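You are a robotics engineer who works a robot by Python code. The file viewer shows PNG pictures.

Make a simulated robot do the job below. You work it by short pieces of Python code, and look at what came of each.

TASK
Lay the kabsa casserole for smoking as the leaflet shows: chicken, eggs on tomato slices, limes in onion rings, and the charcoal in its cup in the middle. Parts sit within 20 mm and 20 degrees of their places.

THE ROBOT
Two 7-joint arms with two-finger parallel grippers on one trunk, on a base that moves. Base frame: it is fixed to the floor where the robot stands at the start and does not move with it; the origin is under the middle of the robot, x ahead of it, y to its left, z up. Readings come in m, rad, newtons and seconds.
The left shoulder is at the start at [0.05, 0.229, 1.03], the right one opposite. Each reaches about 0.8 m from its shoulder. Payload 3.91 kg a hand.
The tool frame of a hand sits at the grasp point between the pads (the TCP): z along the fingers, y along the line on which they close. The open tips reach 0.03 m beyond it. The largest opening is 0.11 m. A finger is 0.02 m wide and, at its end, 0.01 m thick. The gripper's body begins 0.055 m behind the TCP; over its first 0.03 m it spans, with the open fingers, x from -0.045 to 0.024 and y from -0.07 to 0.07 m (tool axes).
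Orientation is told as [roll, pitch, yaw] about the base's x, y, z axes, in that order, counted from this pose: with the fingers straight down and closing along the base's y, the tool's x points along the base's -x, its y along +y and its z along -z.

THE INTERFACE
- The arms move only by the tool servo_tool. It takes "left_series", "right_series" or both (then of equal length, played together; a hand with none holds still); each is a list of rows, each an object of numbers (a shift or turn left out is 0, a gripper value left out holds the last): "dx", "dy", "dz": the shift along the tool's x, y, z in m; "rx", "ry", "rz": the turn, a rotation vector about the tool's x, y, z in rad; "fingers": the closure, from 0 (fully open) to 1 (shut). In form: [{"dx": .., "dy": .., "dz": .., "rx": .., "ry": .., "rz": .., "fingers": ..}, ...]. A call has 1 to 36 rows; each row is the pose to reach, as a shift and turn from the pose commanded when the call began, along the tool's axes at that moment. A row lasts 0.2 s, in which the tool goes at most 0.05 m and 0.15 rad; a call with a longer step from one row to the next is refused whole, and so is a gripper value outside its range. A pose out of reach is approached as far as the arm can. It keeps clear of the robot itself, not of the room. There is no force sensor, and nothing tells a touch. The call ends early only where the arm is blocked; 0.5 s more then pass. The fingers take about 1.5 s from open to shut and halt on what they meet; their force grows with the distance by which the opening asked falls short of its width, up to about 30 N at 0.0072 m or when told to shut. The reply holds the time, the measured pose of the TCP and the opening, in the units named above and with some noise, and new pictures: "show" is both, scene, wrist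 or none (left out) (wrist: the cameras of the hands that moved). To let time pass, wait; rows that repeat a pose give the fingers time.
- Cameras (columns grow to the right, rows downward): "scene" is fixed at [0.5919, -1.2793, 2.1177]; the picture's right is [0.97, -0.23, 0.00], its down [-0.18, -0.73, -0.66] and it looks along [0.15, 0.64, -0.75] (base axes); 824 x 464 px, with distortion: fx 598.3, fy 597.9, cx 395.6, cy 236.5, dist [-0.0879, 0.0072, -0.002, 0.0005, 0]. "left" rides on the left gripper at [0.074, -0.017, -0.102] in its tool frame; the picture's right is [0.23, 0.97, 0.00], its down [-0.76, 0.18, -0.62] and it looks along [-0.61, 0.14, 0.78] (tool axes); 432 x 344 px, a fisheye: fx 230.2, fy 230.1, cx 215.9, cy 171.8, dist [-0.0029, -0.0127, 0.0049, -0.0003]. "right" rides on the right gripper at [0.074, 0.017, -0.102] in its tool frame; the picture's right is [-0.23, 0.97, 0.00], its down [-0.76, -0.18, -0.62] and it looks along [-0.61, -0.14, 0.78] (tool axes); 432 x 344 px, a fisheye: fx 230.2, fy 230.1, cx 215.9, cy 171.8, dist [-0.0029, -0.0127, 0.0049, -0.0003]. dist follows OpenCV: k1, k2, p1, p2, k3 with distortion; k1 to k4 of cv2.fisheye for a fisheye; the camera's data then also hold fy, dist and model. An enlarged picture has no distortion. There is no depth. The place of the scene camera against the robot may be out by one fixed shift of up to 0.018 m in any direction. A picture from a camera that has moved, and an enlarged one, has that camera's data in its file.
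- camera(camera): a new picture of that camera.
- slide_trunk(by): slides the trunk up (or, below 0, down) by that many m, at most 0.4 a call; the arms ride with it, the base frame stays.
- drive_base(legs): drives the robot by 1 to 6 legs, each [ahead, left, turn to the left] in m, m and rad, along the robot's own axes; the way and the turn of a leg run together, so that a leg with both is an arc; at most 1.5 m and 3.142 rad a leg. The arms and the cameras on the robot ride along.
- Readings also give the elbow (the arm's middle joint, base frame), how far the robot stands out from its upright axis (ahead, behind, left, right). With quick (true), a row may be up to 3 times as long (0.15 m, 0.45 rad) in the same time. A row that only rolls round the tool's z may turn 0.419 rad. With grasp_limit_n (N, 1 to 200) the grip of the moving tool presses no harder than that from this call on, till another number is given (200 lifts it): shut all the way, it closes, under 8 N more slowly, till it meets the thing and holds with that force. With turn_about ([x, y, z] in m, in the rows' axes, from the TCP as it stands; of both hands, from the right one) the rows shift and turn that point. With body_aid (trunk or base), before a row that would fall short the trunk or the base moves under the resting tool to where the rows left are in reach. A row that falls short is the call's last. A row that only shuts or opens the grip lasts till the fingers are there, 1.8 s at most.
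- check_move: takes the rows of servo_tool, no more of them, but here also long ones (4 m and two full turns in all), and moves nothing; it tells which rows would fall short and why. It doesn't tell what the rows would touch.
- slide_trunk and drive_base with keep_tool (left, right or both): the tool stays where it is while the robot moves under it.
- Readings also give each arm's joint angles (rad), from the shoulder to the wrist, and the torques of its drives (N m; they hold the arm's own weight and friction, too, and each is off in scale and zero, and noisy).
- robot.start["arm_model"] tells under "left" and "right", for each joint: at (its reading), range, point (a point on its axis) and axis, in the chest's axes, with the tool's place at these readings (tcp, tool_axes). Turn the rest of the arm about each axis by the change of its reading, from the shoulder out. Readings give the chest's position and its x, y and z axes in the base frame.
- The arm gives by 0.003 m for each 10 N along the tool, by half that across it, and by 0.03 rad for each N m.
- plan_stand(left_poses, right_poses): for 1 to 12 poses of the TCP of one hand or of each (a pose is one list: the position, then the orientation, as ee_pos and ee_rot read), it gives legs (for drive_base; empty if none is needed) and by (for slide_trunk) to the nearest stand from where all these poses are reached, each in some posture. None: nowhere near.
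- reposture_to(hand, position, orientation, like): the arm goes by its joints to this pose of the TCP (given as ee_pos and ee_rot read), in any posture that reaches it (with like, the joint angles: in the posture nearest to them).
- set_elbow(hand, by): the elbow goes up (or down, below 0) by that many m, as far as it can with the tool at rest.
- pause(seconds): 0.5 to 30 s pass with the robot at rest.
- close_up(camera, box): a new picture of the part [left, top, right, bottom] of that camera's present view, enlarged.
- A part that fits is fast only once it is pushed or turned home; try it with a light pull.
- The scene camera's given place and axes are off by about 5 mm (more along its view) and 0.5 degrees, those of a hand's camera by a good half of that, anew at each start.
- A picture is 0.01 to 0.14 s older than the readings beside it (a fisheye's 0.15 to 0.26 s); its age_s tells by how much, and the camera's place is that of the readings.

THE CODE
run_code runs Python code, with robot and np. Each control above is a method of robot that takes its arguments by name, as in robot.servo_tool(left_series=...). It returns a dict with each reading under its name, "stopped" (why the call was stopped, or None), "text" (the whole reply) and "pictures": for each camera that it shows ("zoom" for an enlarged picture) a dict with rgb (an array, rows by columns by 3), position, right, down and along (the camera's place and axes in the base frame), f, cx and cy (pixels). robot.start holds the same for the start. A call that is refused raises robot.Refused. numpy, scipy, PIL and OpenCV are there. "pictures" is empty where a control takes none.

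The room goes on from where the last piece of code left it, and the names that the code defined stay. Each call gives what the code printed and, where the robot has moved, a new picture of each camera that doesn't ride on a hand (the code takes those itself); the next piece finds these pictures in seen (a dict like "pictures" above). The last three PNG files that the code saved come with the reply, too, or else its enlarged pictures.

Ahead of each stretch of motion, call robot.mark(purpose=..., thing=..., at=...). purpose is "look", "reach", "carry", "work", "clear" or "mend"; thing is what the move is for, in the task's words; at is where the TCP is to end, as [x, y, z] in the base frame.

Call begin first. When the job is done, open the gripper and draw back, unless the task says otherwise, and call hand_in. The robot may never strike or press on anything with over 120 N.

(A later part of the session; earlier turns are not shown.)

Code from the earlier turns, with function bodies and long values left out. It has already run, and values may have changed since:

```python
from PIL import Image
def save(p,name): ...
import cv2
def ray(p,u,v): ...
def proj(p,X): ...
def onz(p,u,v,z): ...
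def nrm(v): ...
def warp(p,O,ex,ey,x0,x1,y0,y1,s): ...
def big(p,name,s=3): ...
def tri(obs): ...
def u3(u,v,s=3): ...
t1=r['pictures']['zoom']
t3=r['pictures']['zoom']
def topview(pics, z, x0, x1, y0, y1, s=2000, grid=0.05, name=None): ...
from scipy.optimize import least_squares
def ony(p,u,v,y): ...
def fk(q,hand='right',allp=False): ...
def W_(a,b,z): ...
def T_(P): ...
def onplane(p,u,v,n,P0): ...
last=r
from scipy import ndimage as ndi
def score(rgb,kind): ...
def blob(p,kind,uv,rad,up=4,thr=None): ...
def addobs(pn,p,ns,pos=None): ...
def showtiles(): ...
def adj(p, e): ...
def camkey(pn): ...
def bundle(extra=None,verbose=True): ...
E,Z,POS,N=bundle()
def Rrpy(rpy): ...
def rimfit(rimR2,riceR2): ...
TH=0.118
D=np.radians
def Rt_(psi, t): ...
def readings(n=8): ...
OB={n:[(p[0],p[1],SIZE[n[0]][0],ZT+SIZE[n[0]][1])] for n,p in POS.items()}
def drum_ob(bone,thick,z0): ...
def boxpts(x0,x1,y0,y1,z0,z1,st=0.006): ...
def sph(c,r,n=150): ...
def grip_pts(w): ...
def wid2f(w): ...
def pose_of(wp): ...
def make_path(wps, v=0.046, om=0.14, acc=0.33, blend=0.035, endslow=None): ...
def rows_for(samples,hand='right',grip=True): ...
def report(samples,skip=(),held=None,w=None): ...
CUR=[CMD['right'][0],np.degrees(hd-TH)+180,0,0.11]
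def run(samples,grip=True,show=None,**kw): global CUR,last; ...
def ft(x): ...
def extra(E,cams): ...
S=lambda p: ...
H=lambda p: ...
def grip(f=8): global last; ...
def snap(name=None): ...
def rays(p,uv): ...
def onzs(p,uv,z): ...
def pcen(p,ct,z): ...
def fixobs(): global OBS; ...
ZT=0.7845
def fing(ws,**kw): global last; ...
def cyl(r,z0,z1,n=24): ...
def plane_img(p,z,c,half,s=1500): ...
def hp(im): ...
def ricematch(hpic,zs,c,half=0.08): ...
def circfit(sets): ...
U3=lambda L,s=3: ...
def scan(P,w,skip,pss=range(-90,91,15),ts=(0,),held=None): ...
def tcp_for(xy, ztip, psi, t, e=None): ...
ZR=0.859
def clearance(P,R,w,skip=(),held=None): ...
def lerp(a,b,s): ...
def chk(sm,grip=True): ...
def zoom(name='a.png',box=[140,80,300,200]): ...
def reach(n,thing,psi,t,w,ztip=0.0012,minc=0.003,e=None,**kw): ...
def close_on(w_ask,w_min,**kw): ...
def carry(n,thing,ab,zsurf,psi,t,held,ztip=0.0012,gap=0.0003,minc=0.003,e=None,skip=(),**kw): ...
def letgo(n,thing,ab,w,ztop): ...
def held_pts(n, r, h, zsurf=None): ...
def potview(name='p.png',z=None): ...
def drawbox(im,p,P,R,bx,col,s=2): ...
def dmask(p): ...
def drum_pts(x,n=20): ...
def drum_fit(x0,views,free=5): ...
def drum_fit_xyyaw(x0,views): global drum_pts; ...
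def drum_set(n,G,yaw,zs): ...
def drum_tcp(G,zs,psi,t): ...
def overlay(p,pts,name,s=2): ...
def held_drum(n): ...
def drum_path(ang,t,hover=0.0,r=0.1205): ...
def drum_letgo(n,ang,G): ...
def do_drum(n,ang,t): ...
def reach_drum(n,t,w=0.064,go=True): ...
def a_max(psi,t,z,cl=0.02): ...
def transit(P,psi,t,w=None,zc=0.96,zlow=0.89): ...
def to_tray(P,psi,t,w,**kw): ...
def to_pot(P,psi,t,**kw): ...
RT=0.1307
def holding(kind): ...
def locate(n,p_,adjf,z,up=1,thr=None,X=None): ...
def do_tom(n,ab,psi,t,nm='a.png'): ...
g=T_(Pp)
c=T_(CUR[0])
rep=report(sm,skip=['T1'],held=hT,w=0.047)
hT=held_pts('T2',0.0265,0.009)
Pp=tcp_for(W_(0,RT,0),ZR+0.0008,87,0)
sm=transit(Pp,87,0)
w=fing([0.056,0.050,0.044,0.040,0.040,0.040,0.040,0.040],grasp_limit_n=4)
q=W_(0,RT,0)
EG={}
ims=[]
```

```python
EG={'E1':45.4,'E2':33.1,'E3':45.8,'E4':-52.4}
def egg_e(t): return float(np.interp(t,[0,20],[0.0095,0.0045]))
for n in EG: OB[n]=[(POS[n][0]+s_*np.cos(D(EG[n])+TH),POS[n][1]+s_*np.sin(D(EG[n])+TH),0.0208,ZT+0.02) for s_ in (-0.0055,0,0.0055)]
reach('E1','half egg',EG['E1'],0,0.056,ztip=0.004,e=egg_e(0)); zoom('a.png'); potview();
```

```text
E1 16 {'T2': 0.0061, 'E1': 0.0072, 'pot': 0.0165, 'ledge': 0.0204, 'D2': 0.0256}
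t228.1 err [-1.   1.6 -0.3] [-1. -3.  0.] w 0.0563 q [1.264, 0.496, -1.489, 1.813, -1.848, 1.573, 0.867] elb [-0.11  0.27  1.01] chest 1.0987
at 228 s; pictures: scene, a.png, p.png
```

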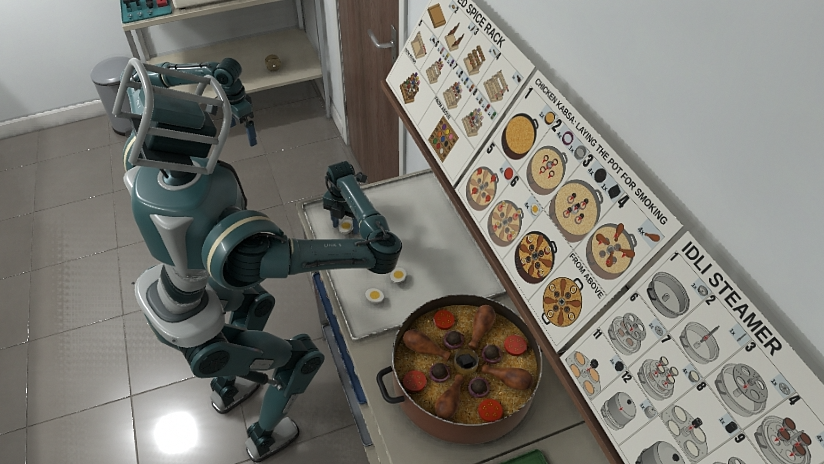

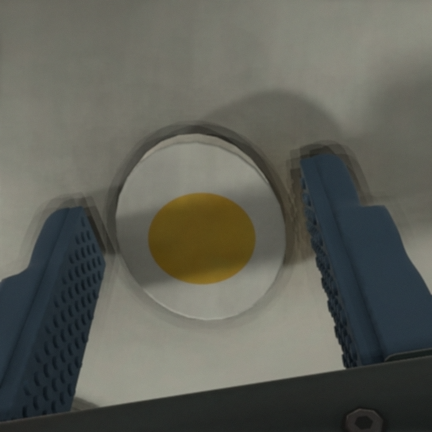

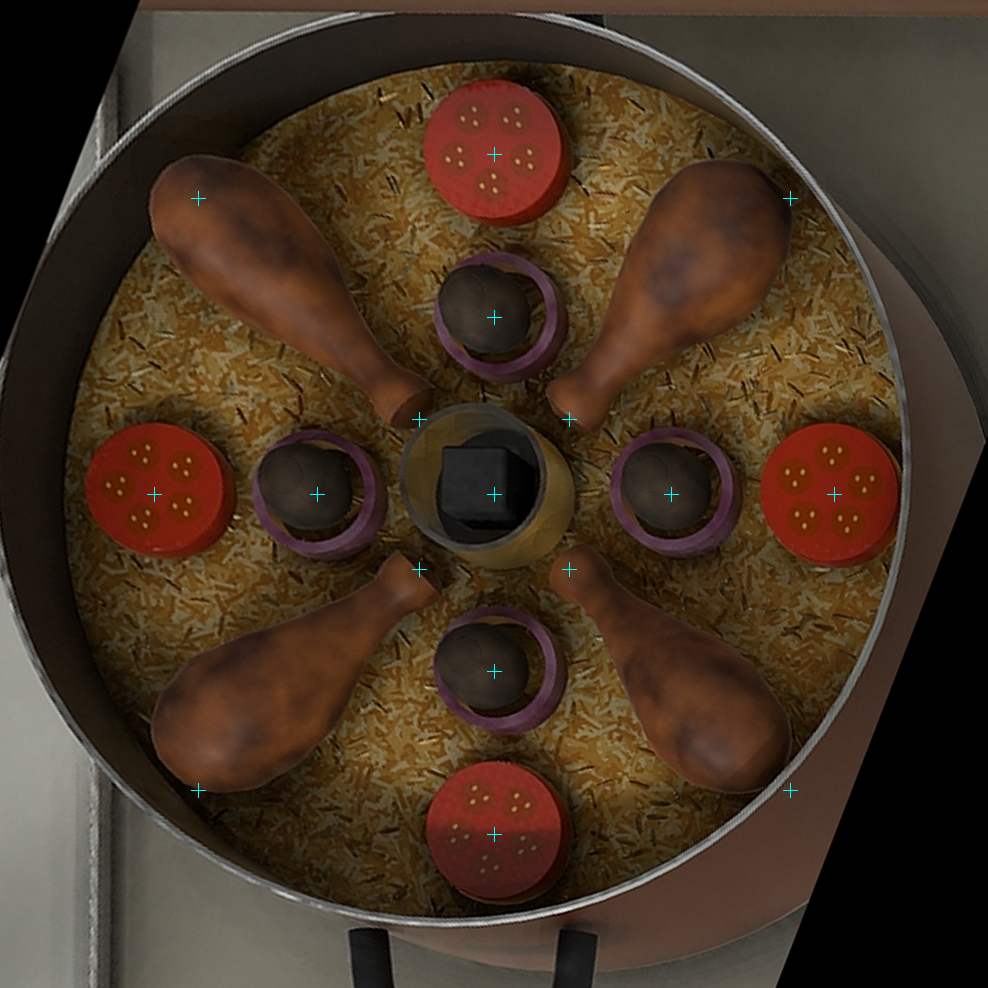

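```python
hE=held_pts('E1',0.026,0.02)
fing([0.048,0.042,0.036,0.030,0.030,0.030,0.030],grasp_limit_n=4); zoom('a.png');
```

```text
t230.4 width 0.0414 err [-1.2  1.5 -0.2]
at 230 s; pictures: scene, a.png
```

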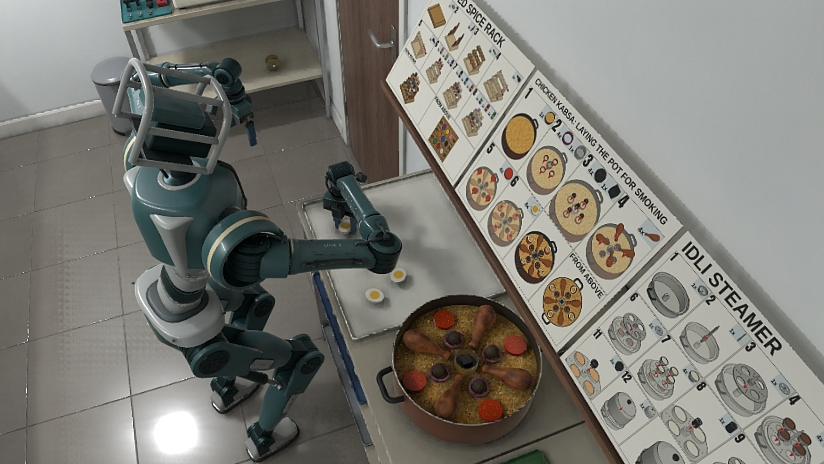

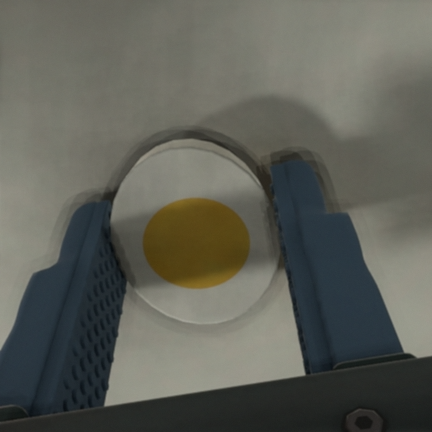

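```python
HT=0.0098
def egg_held(n):
    a=np.linspace(0,2*np.pi,24,endpoint=False); y=D(EG[n])+TH; u=np.array([np.cos(y),np.sin(y),0]); v=np.array([-np.sin(y),np.cos(y),0])
    Q=np.vstack([np.array([*POS[n][:2],ZT+z])+s_*(0.026*np.cos(a)[:,None]*u+0.0208*np.sin(a)[:,None]*v) for z,s_ in [(0,.4),(0.006,.8),(0.02,1)]])
    return (Q-CUR[0])@Rt_(CUR[1],CUR[2])
def egg_carry(n,ab,psi,t,under,ztip=0.004):
    hE=egg_held(n); P=tcp_for(W_(*ab,0),ZR+HT+ztip+0.0002,psi,t,egg_e(t)); sm=transit(P,psi,t,zc=0.962)
    rep=report(sm,skip=[n,under],held=hE,w=0.042); print(n,len(sm),rep); chk(sm,False); assert min(rep.values())>0.005
    robot.mark(purpose='carry',thing='half egg',at=[float(x) for x in P]); run(sm,grip=False,grasp_limit_n=6); assert last['right_width']>0.037
def egg_letgo(n,ab):
    robot.mark(purpose='clear',thing='half egg',at=[float(CUR[0][0]),float(CUR[0][1]),0.96])
    fing([0.044,0.050,0.056]); u=nrm(ab); OB[n]=[(*W_(*(np.array(ab)+s_*u),0)[:2],0.0208,ZR+0.03) for s_ in (-0.0055,0,0.0055)]
egg_carry('E1',(0.0005,RT+0.0005),90,0,'T2'); zoom('a.png');
```

```text
E1 16 {'pot': 0.0128, 'ledge': 0.0186, 'R4': 0.0202, 'L1': 0.0212, 'D2': 0.0355}
t234.0 err [0.1 1.7 0.4] [-1. -2.  1.] w 0.0408 q [1.23, 1.564, -1.243, 1.67, -1.578, 1.559, -1.11] elb [-0.28  0.01  1.1 ] chest 1.0987
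at 234 s; pictures: scene, a.png
```

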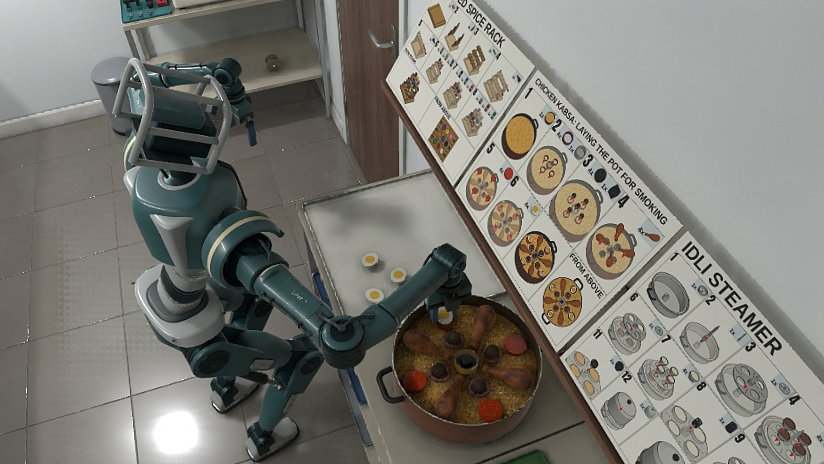

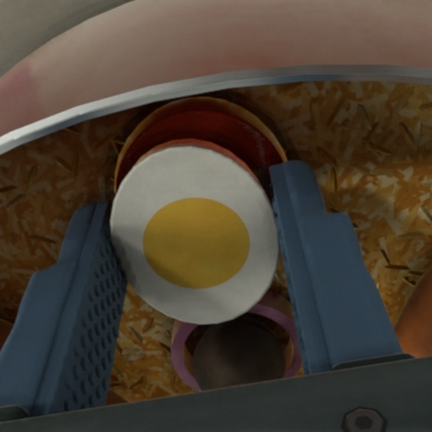

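```python
egg_letgo('E1',(0,RT)); zoom('a.png')
reach('E2','half egg',EG['E2'],0,0.056,ztip=0.004,e=egg_e(0)); zoom('b.png'); potview(z=ZR+0.026);
```

```text
t234.9 width 0.0562 err [0.1 1.7 0.7] 
E2 14 {'E1': 0.0067, 'E2': 0.0072, 'T2': 0.0134, 'pot': 0.0171, 'ledge': 0.0182}
t238.2 err [-0.3  1.5 -0.6] [ 3. -1.  1.] w 0.0562 q [1.215, 0.979, -1.44, 2.058, -1.824, 1.513, 0.848] elb [-0.15  0.13  1.03] chest 1.092
at 238 s; pictures: scene, a.png, b.png, p.png
```

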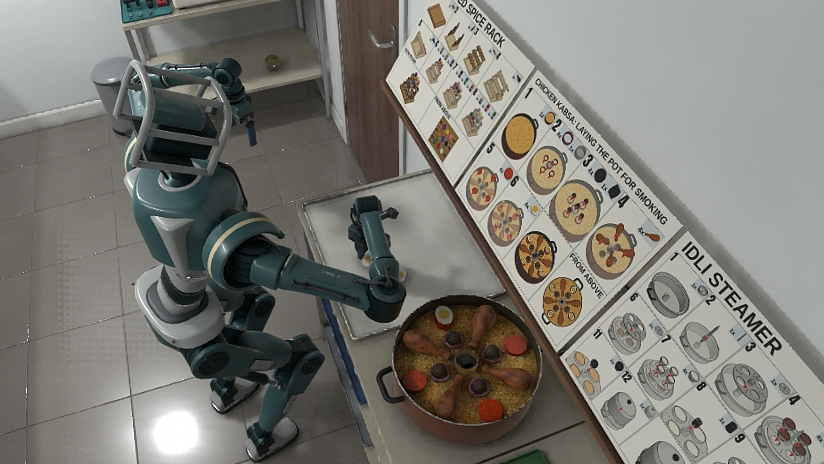

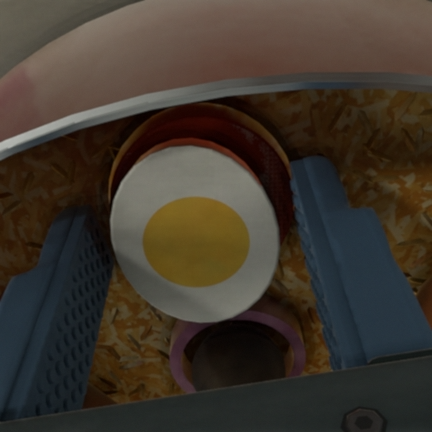

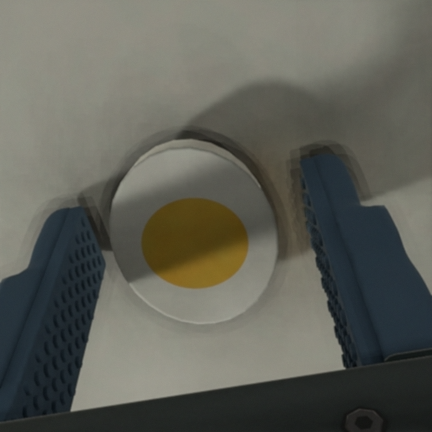

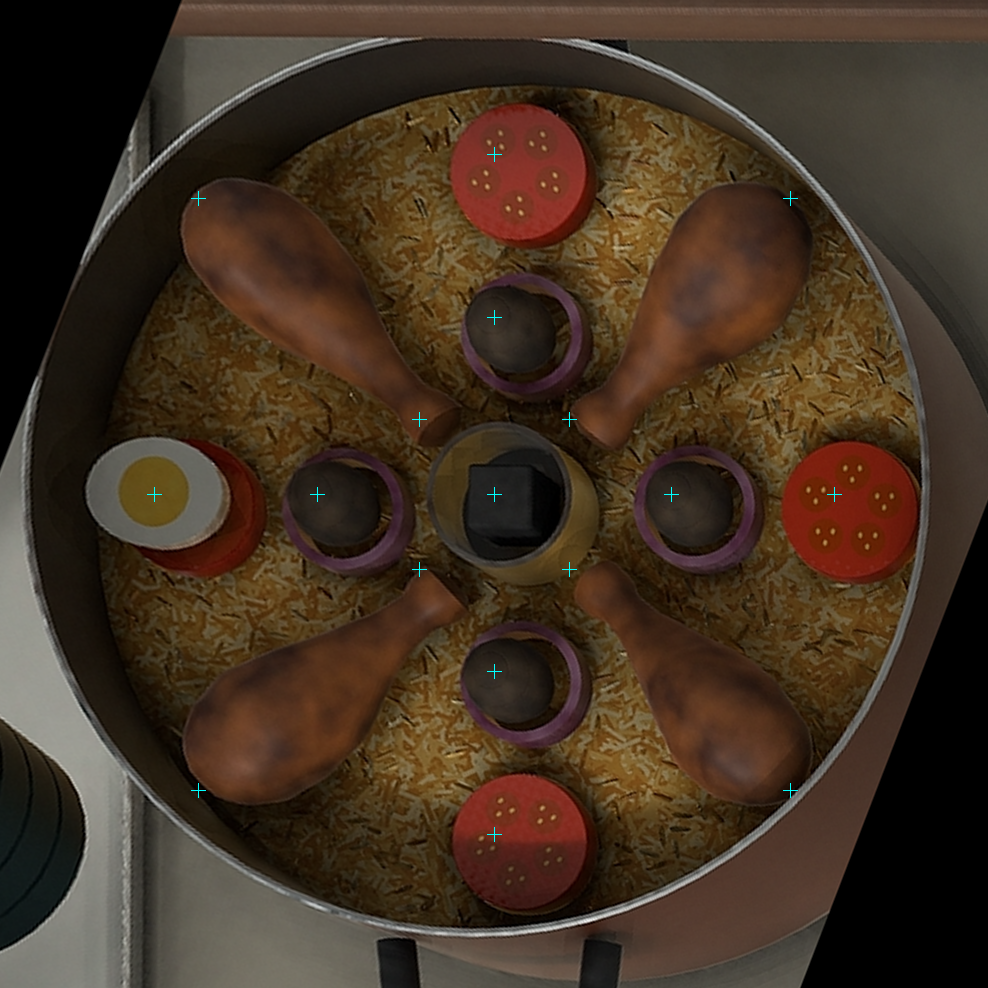

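```python
def egg_close():
    w=fing([0.048,0.042,0.036,0.030],grasp_limit_n=6); assert 0.037<w<0.044
egg_close(); egg_carry('E2',(-RT+0.0005,0),0,0,'T1'); egg_letgo('E2',(-RT,0)); zoom('a.png')
reach('E3','half egg',EG['E3'],18,0.056,ztip=0.003,e=egg_e(18)); zoom('b.png');
```

```text
t239.7 width 0.0406 err [-0.9  0.7  1.1] 
E2 16 {'pot': 0.0138, 'R2': 0.0192, 'L4': 0.0202, 'D3': 0.021, 'D4': 0.0351}
t243.4 err [-0.   1.3  0.6] [ 1. -1. -2.] w 0.0406 q [1.428, 2.07, -1.515, 1.813, -1.52, 1.485, 0.101] elb [-0.43 -0.01  1.11] chest 1.0973 
t244.1 width 0.0557 err [0.1 1.3 0.7] 
E3 14 {'E2': 0.0072, 'E3': 0.0072, 'T1': 0.0142, 'D3': 0.022, 'pot': 0.0238}
t247.3 err [-0.3  2.3 -1.5] [-4. -2. -5.] w 0.0557 q [1.23, 1.358, -1.531, 2.1, -1.899, 1.063, 0.363] elb [-0.23  0.05  1.07] chest 1.0929
at 247 s; pictures: scene, a.png, b.png
```

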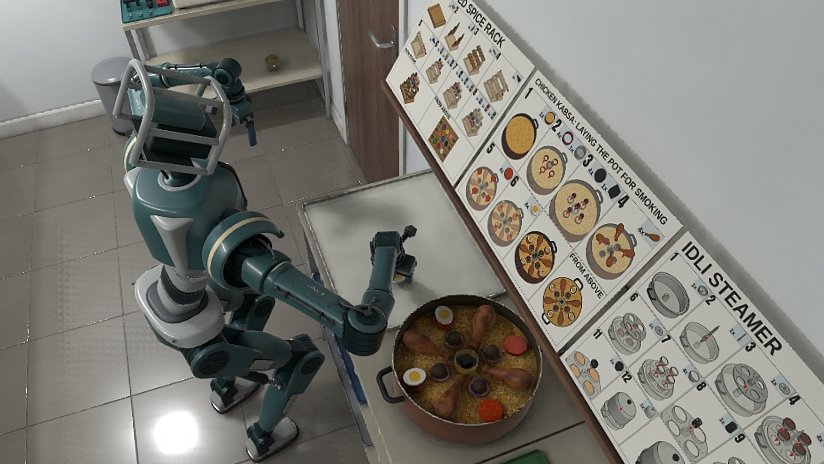

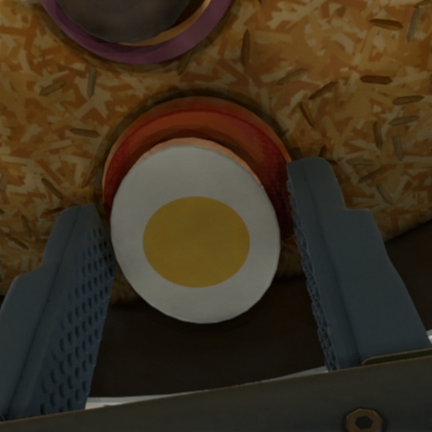

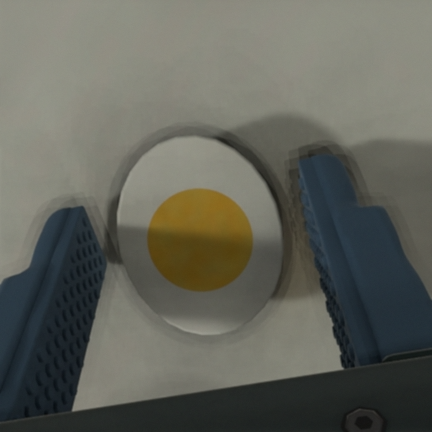

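```python
hE=egg_held('E3'); Pp=tcp_for(W_(RT+0.0005,0,0),ZR+HT+0.003+0.0002,0,18,egg_e(18)); g=T_(Pp); c=T_(CUR[0]); w=0.03
sm=make_path([(CUR[0],CUR[1],18,w),(W_(c[0],c[1],0.895),CUR[1],18,w,0.04),(W_(-0.02,0.23,0.964),28,18,w,0.04),(W_(0.025,0.03,0.96),4,18,w,0.05),(W_(g[0],g[1],0.94),0,18,w,0.02),(Pp,0,18,w)],endslow=0.16)
rep=report(sm,skip=['E3','T3'],held=hE,w=0.042); print(len(sm),rep); chk(sm,False); assert min(rep.values())>0.008
egg_close()
robot.mark(purpose='carry',thing='half egg',at=[float(x) for x in Pp]); run(sm,grip=False); assert last['right_width']>0.037
egg_letgo('E3',(RT,0)); zoom('a.png')
P=tcp_for(POS['E4'],ZT+0.0035,EG['E4'],10,egg_e(10)); g=T_(P); c=T_(CUR[0])
sm=make_path([tuple(CUR),(W_(c[0],c[1],0.945),0,18,0.056,0.018),(W_(0.02,0.02,0.96),-8,18,0.056,0.04),(W_(-0.08,0.22,0.962),-38,12,0.056,0.04),(W_(g[0],g[1],0.93),EG['E4'],10,0.056,0.04),(P,EG['E4'],10,0.056)],endslow=0.16)
print(len(sm),report(sm)); chk(sm)
```

```text
15 {'pot': 0.0128, 'D2': 0.0163, 'ledge': 0.0175, 'R1': 0.0202, 'L2': 0.0212}
t249.1 width 0.041 err [-0.3  1.7 -0.8] 
t252.5 err [0.  0.1 0.1] [ 2. -1.  4.] w 0.041 q [1.272, 1.381, -1.227, 0.953, -1.616, 1.264, -0.091] elb [-0.23  0.04  1.08] chest 1.0995 
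t253.7 width 0.0559 err [-0.1  0.3  0.2] 
16 {'E4': 0.0072, 'E3': 0.0072, 'T3': 0.0128, 'ledge': 0.0161, 'D2': 0.0173}
at 254 s; pictures: scene, a.png
```

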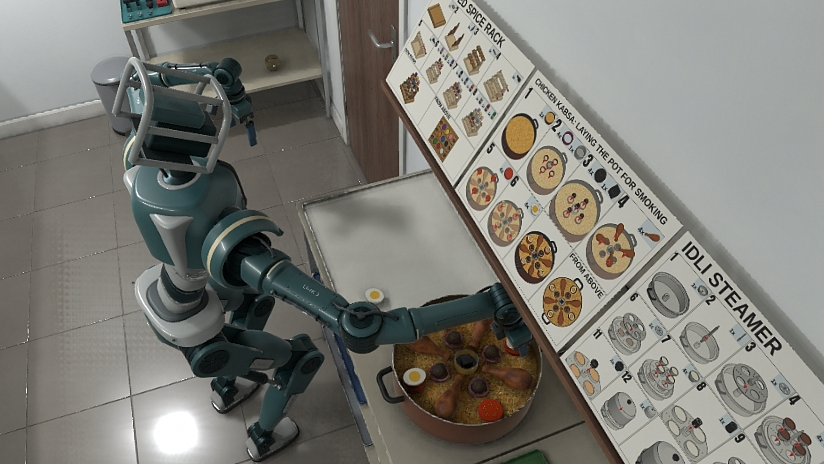

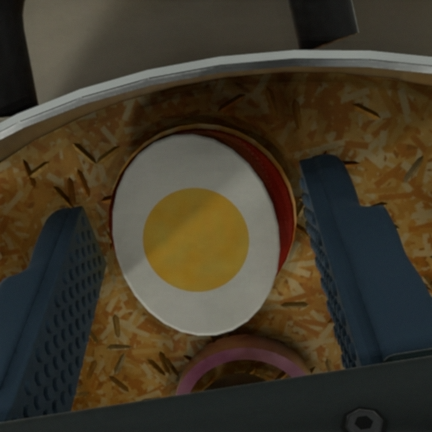

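```python
robot.mark(purpose='reach',thing='half egg',at=[float(x) for x in P]); run(sm); zoom('b.png'); potview(z=ZR+0.026);
```

```text
t257.4 err [-1.8  1.1 -0.5] [-1. -4.  3.] w 0.0559 q [0.993, 1.335, -1.323, 2.318, -2.021, 1.541, 2.267] elb [-0.23  0.05  1.06] chest 1.1
at 257 s; pictures: scene, b.png, p.png
```

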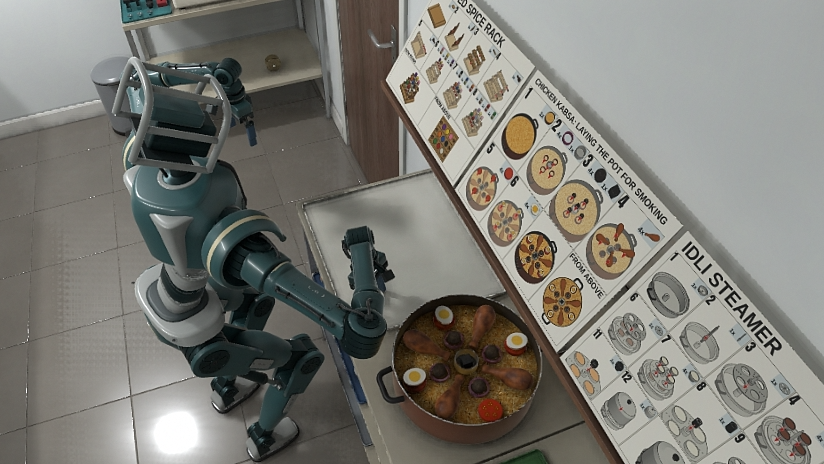

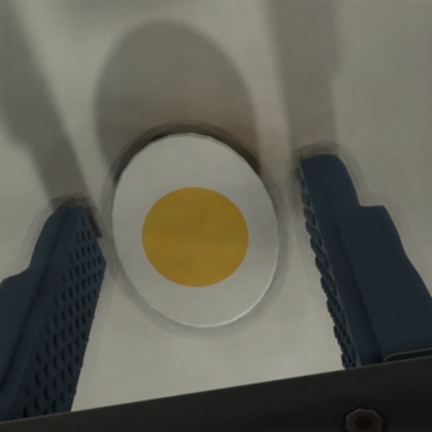

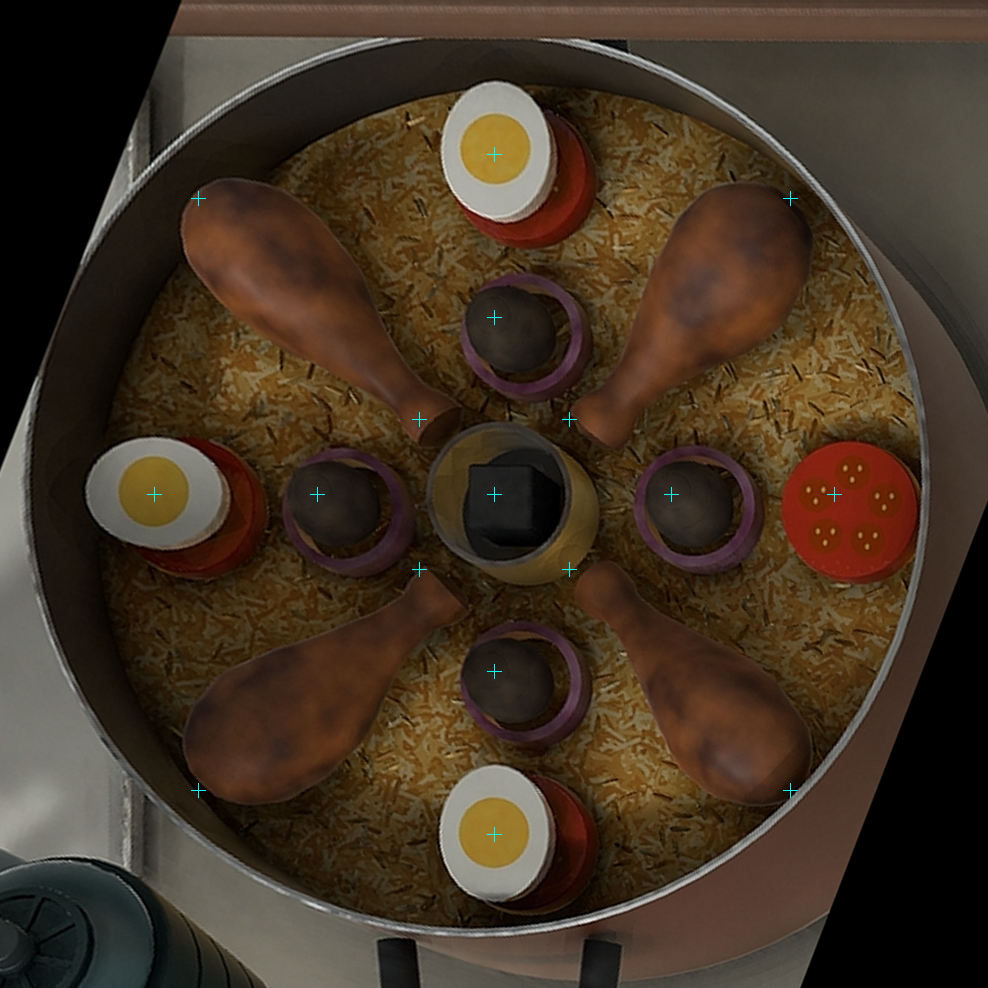

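```python
egg_close(); egg_carry('E4',(0,-RT+0.0005),-90,10,'T4',ztip=0.0035); egg_letgo('E4',(0,-RT)); zoom('a.png')
c=T_(CUR[0]); Pe=W_(-0.12,0.36,1.02)
sm=make_path([tuple(CUR),(W_(c[0],c[1],0.943),-90,10,0.056,0.018),(W_(-0.04,c[1]+0.03,0.968),-88,10,0.058,0.025),(W_(-0.09,0.1,1.0),-65,5,0.10,0.08),(Pe,-35,0,0.11)])
rep=report(sm); print(len(sm),rep); chk(sm); assert min(rep.values())>0.004
robot.mark(purpose='clear',thing='casserole',at=[float(x) for x in Pe]); run(sm); zf=potview(z=ZR+0.026); save(zf,'f.png')
```

```text
t259.1 width 0.0409 err [-2.   1.1 -0.6] 
E4 17 {'pot': 0.0138, 'R3': 0.0192, 'L3': 0.0202, 'D3': 0.0203, 'ledge': 0.0205}
t262.9 err [0.4 0.3 1.2] [-1. -1.  6.] w 0.0409 q [1.169, 1.567, -1.203, 0.901, -1.719, 1.491, 1.264] elb [-0.28  0.02  1.1 ] chest 1.0994 
t264.1 width 0.0559 err [0.4 0.2 1.4] 
15 {'E4': 0.0072, 'T4': 0.013, 'ledge': 0.0208, 'D4': 0.0214, 'pot': 0.0225}
t267.7 err [-2.7  0.6  0.7] [-3.  1.  0.] w 0.1087 q [1.461, 1.166, -1.052, 2.213, -1.346, 1.93, 2.04] elb [-0.18  0.09  1.1 ] chest 1.1067
at 268 s; pictures: scene, a.png, p.png, f.png
```

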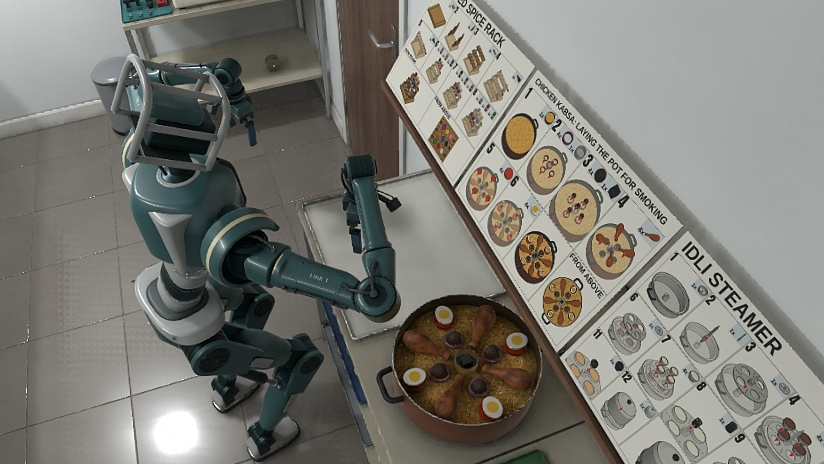

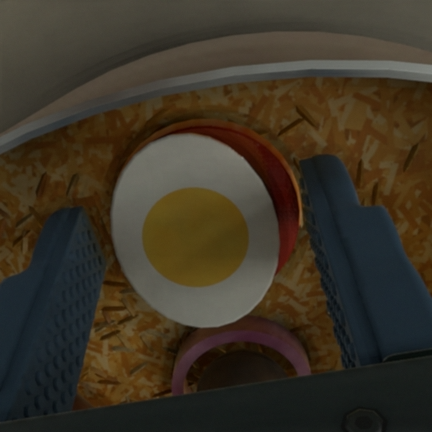

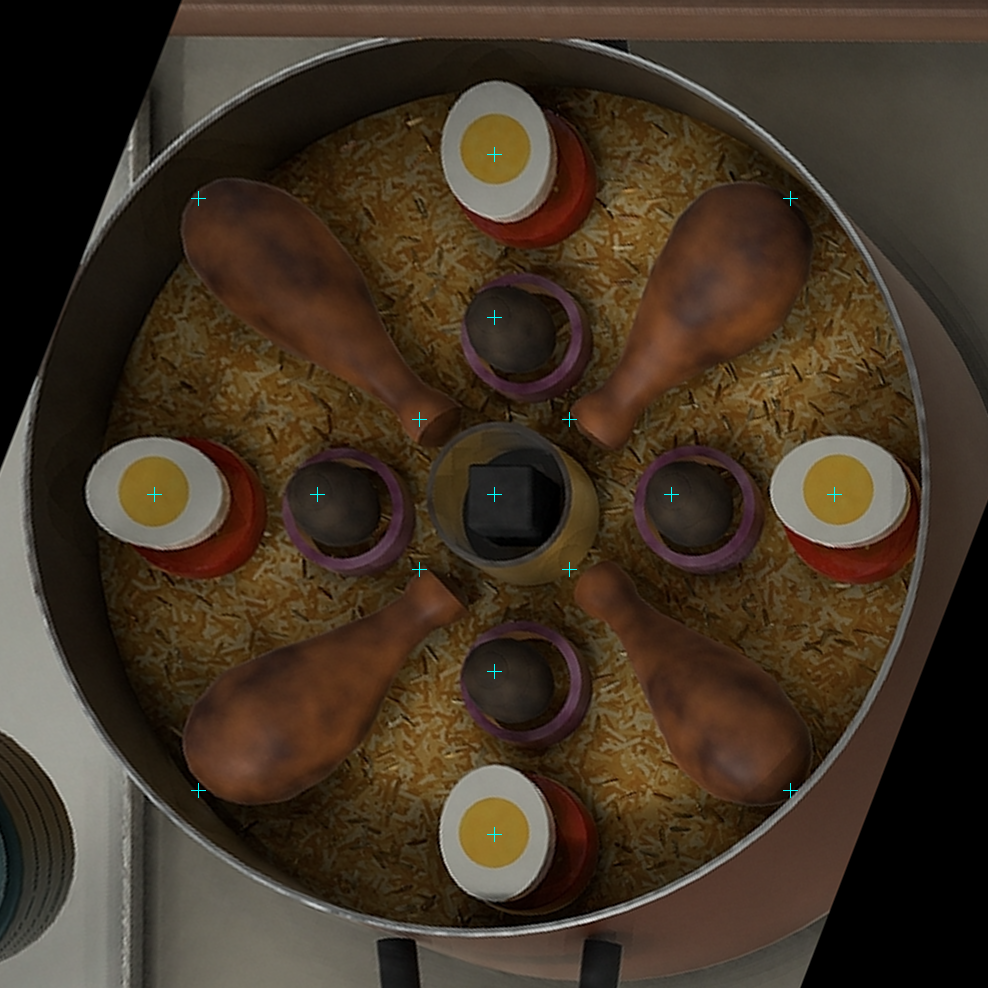

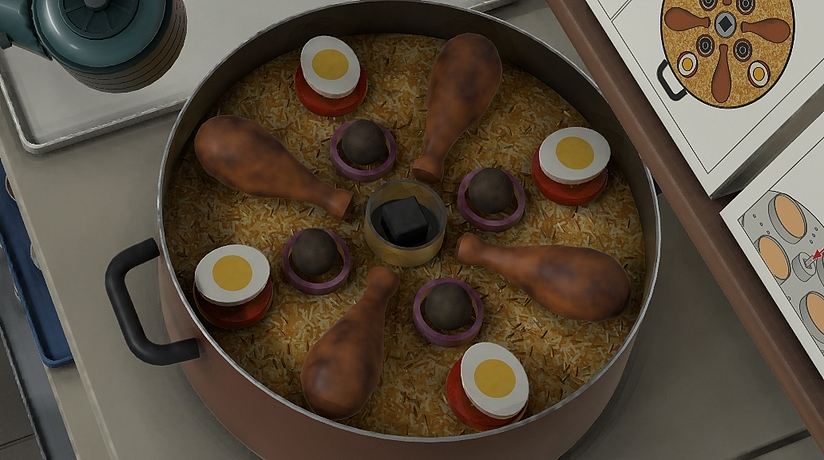

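```python
a_=np.linspace(0,2*np.pi,48,endpoint=False)
def circ(a,b,z,ra,rb=None,ang=0):
    rb=rb or ra; x=ra*np.cos(a_); y=rb*np.sin(a_)
    return np.array([W_(a+x_*np.cos(ang)-y_*np.sin(ang),b+x_*np.sin(ang)+y_*np.cos(ang),z) for x_,y_ in zip(x,y)])
Z0=0.8565; C=[circ(0,0,0.899,0.1715),circ(0,0,Z0+0.0245,0.028),np.array([W_(x,y,Z0+0.026) for x,y in [(.012,.012),(.012,-.012),(-.012,-.012),(-.012,.012)]])]
for k in range(4):
    an=k*np.pi/2; u=np.array([np.cos(an),np.sin(an)])
    C+=[circ(*(0.068*u),Z0+0.009,0.0235),circ(*(0.068*u),Z0+0.03,0.006),circ(*(RT*u),Z0+0.0095,0.0265),circ(*(RT*u),Z0+0.029,0.026,0.0208,an)]
    an+=np.pi/4; G=W_(0.1215*np.cos(an),0.1215*np.sin(an),Z0+0.023); C+=list(drum_pts([*G,an+TH,0.155])[[0,6,11,16]])
overlay(S(zf),C,'f.png',2)
for k in range(4):
    X=W_(RT*np.cos(k*np.pi/2),RT*np.sin(k*np.pi/2),Z0+0.029); e_,_=locate('E1',zf,S,X[2],X=X); print('egg',k,((e_-X)[:2]*1000).round(1))
```

```text
egg 0 [ 2.1 -0.3]
egg 1 [0.9 0.2]
egg 2 [ 0.5 -0. ]
egg 3 [ 1.8 -1.5]
at 268 s; pictures: f.png
```

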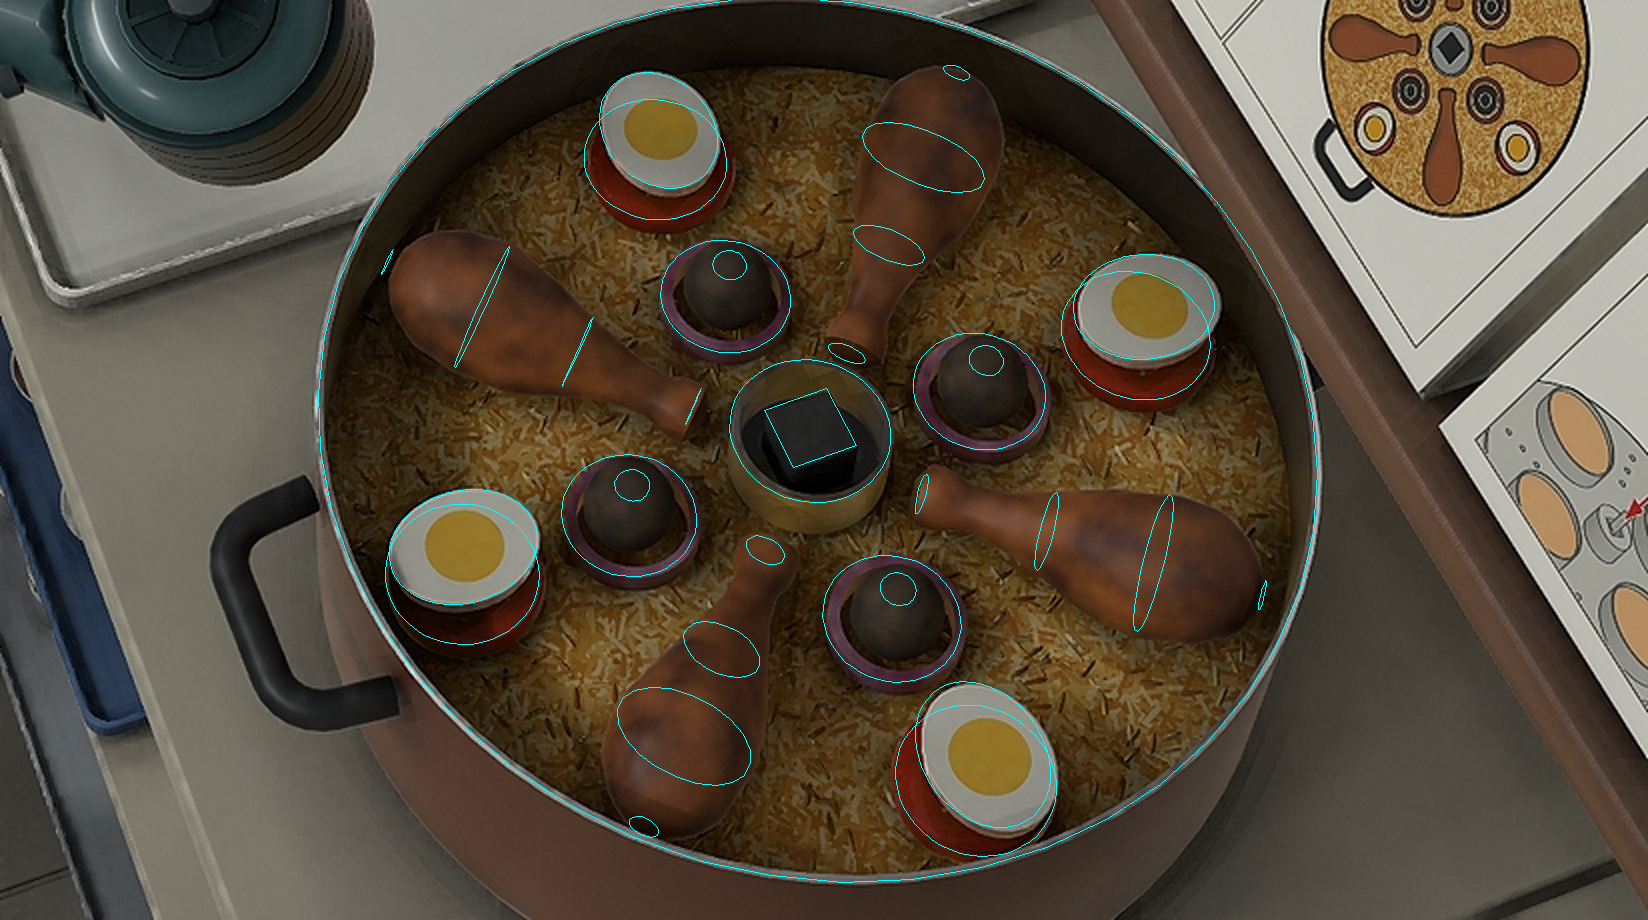

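Request:
hand_in()

```text
Handed in.
```

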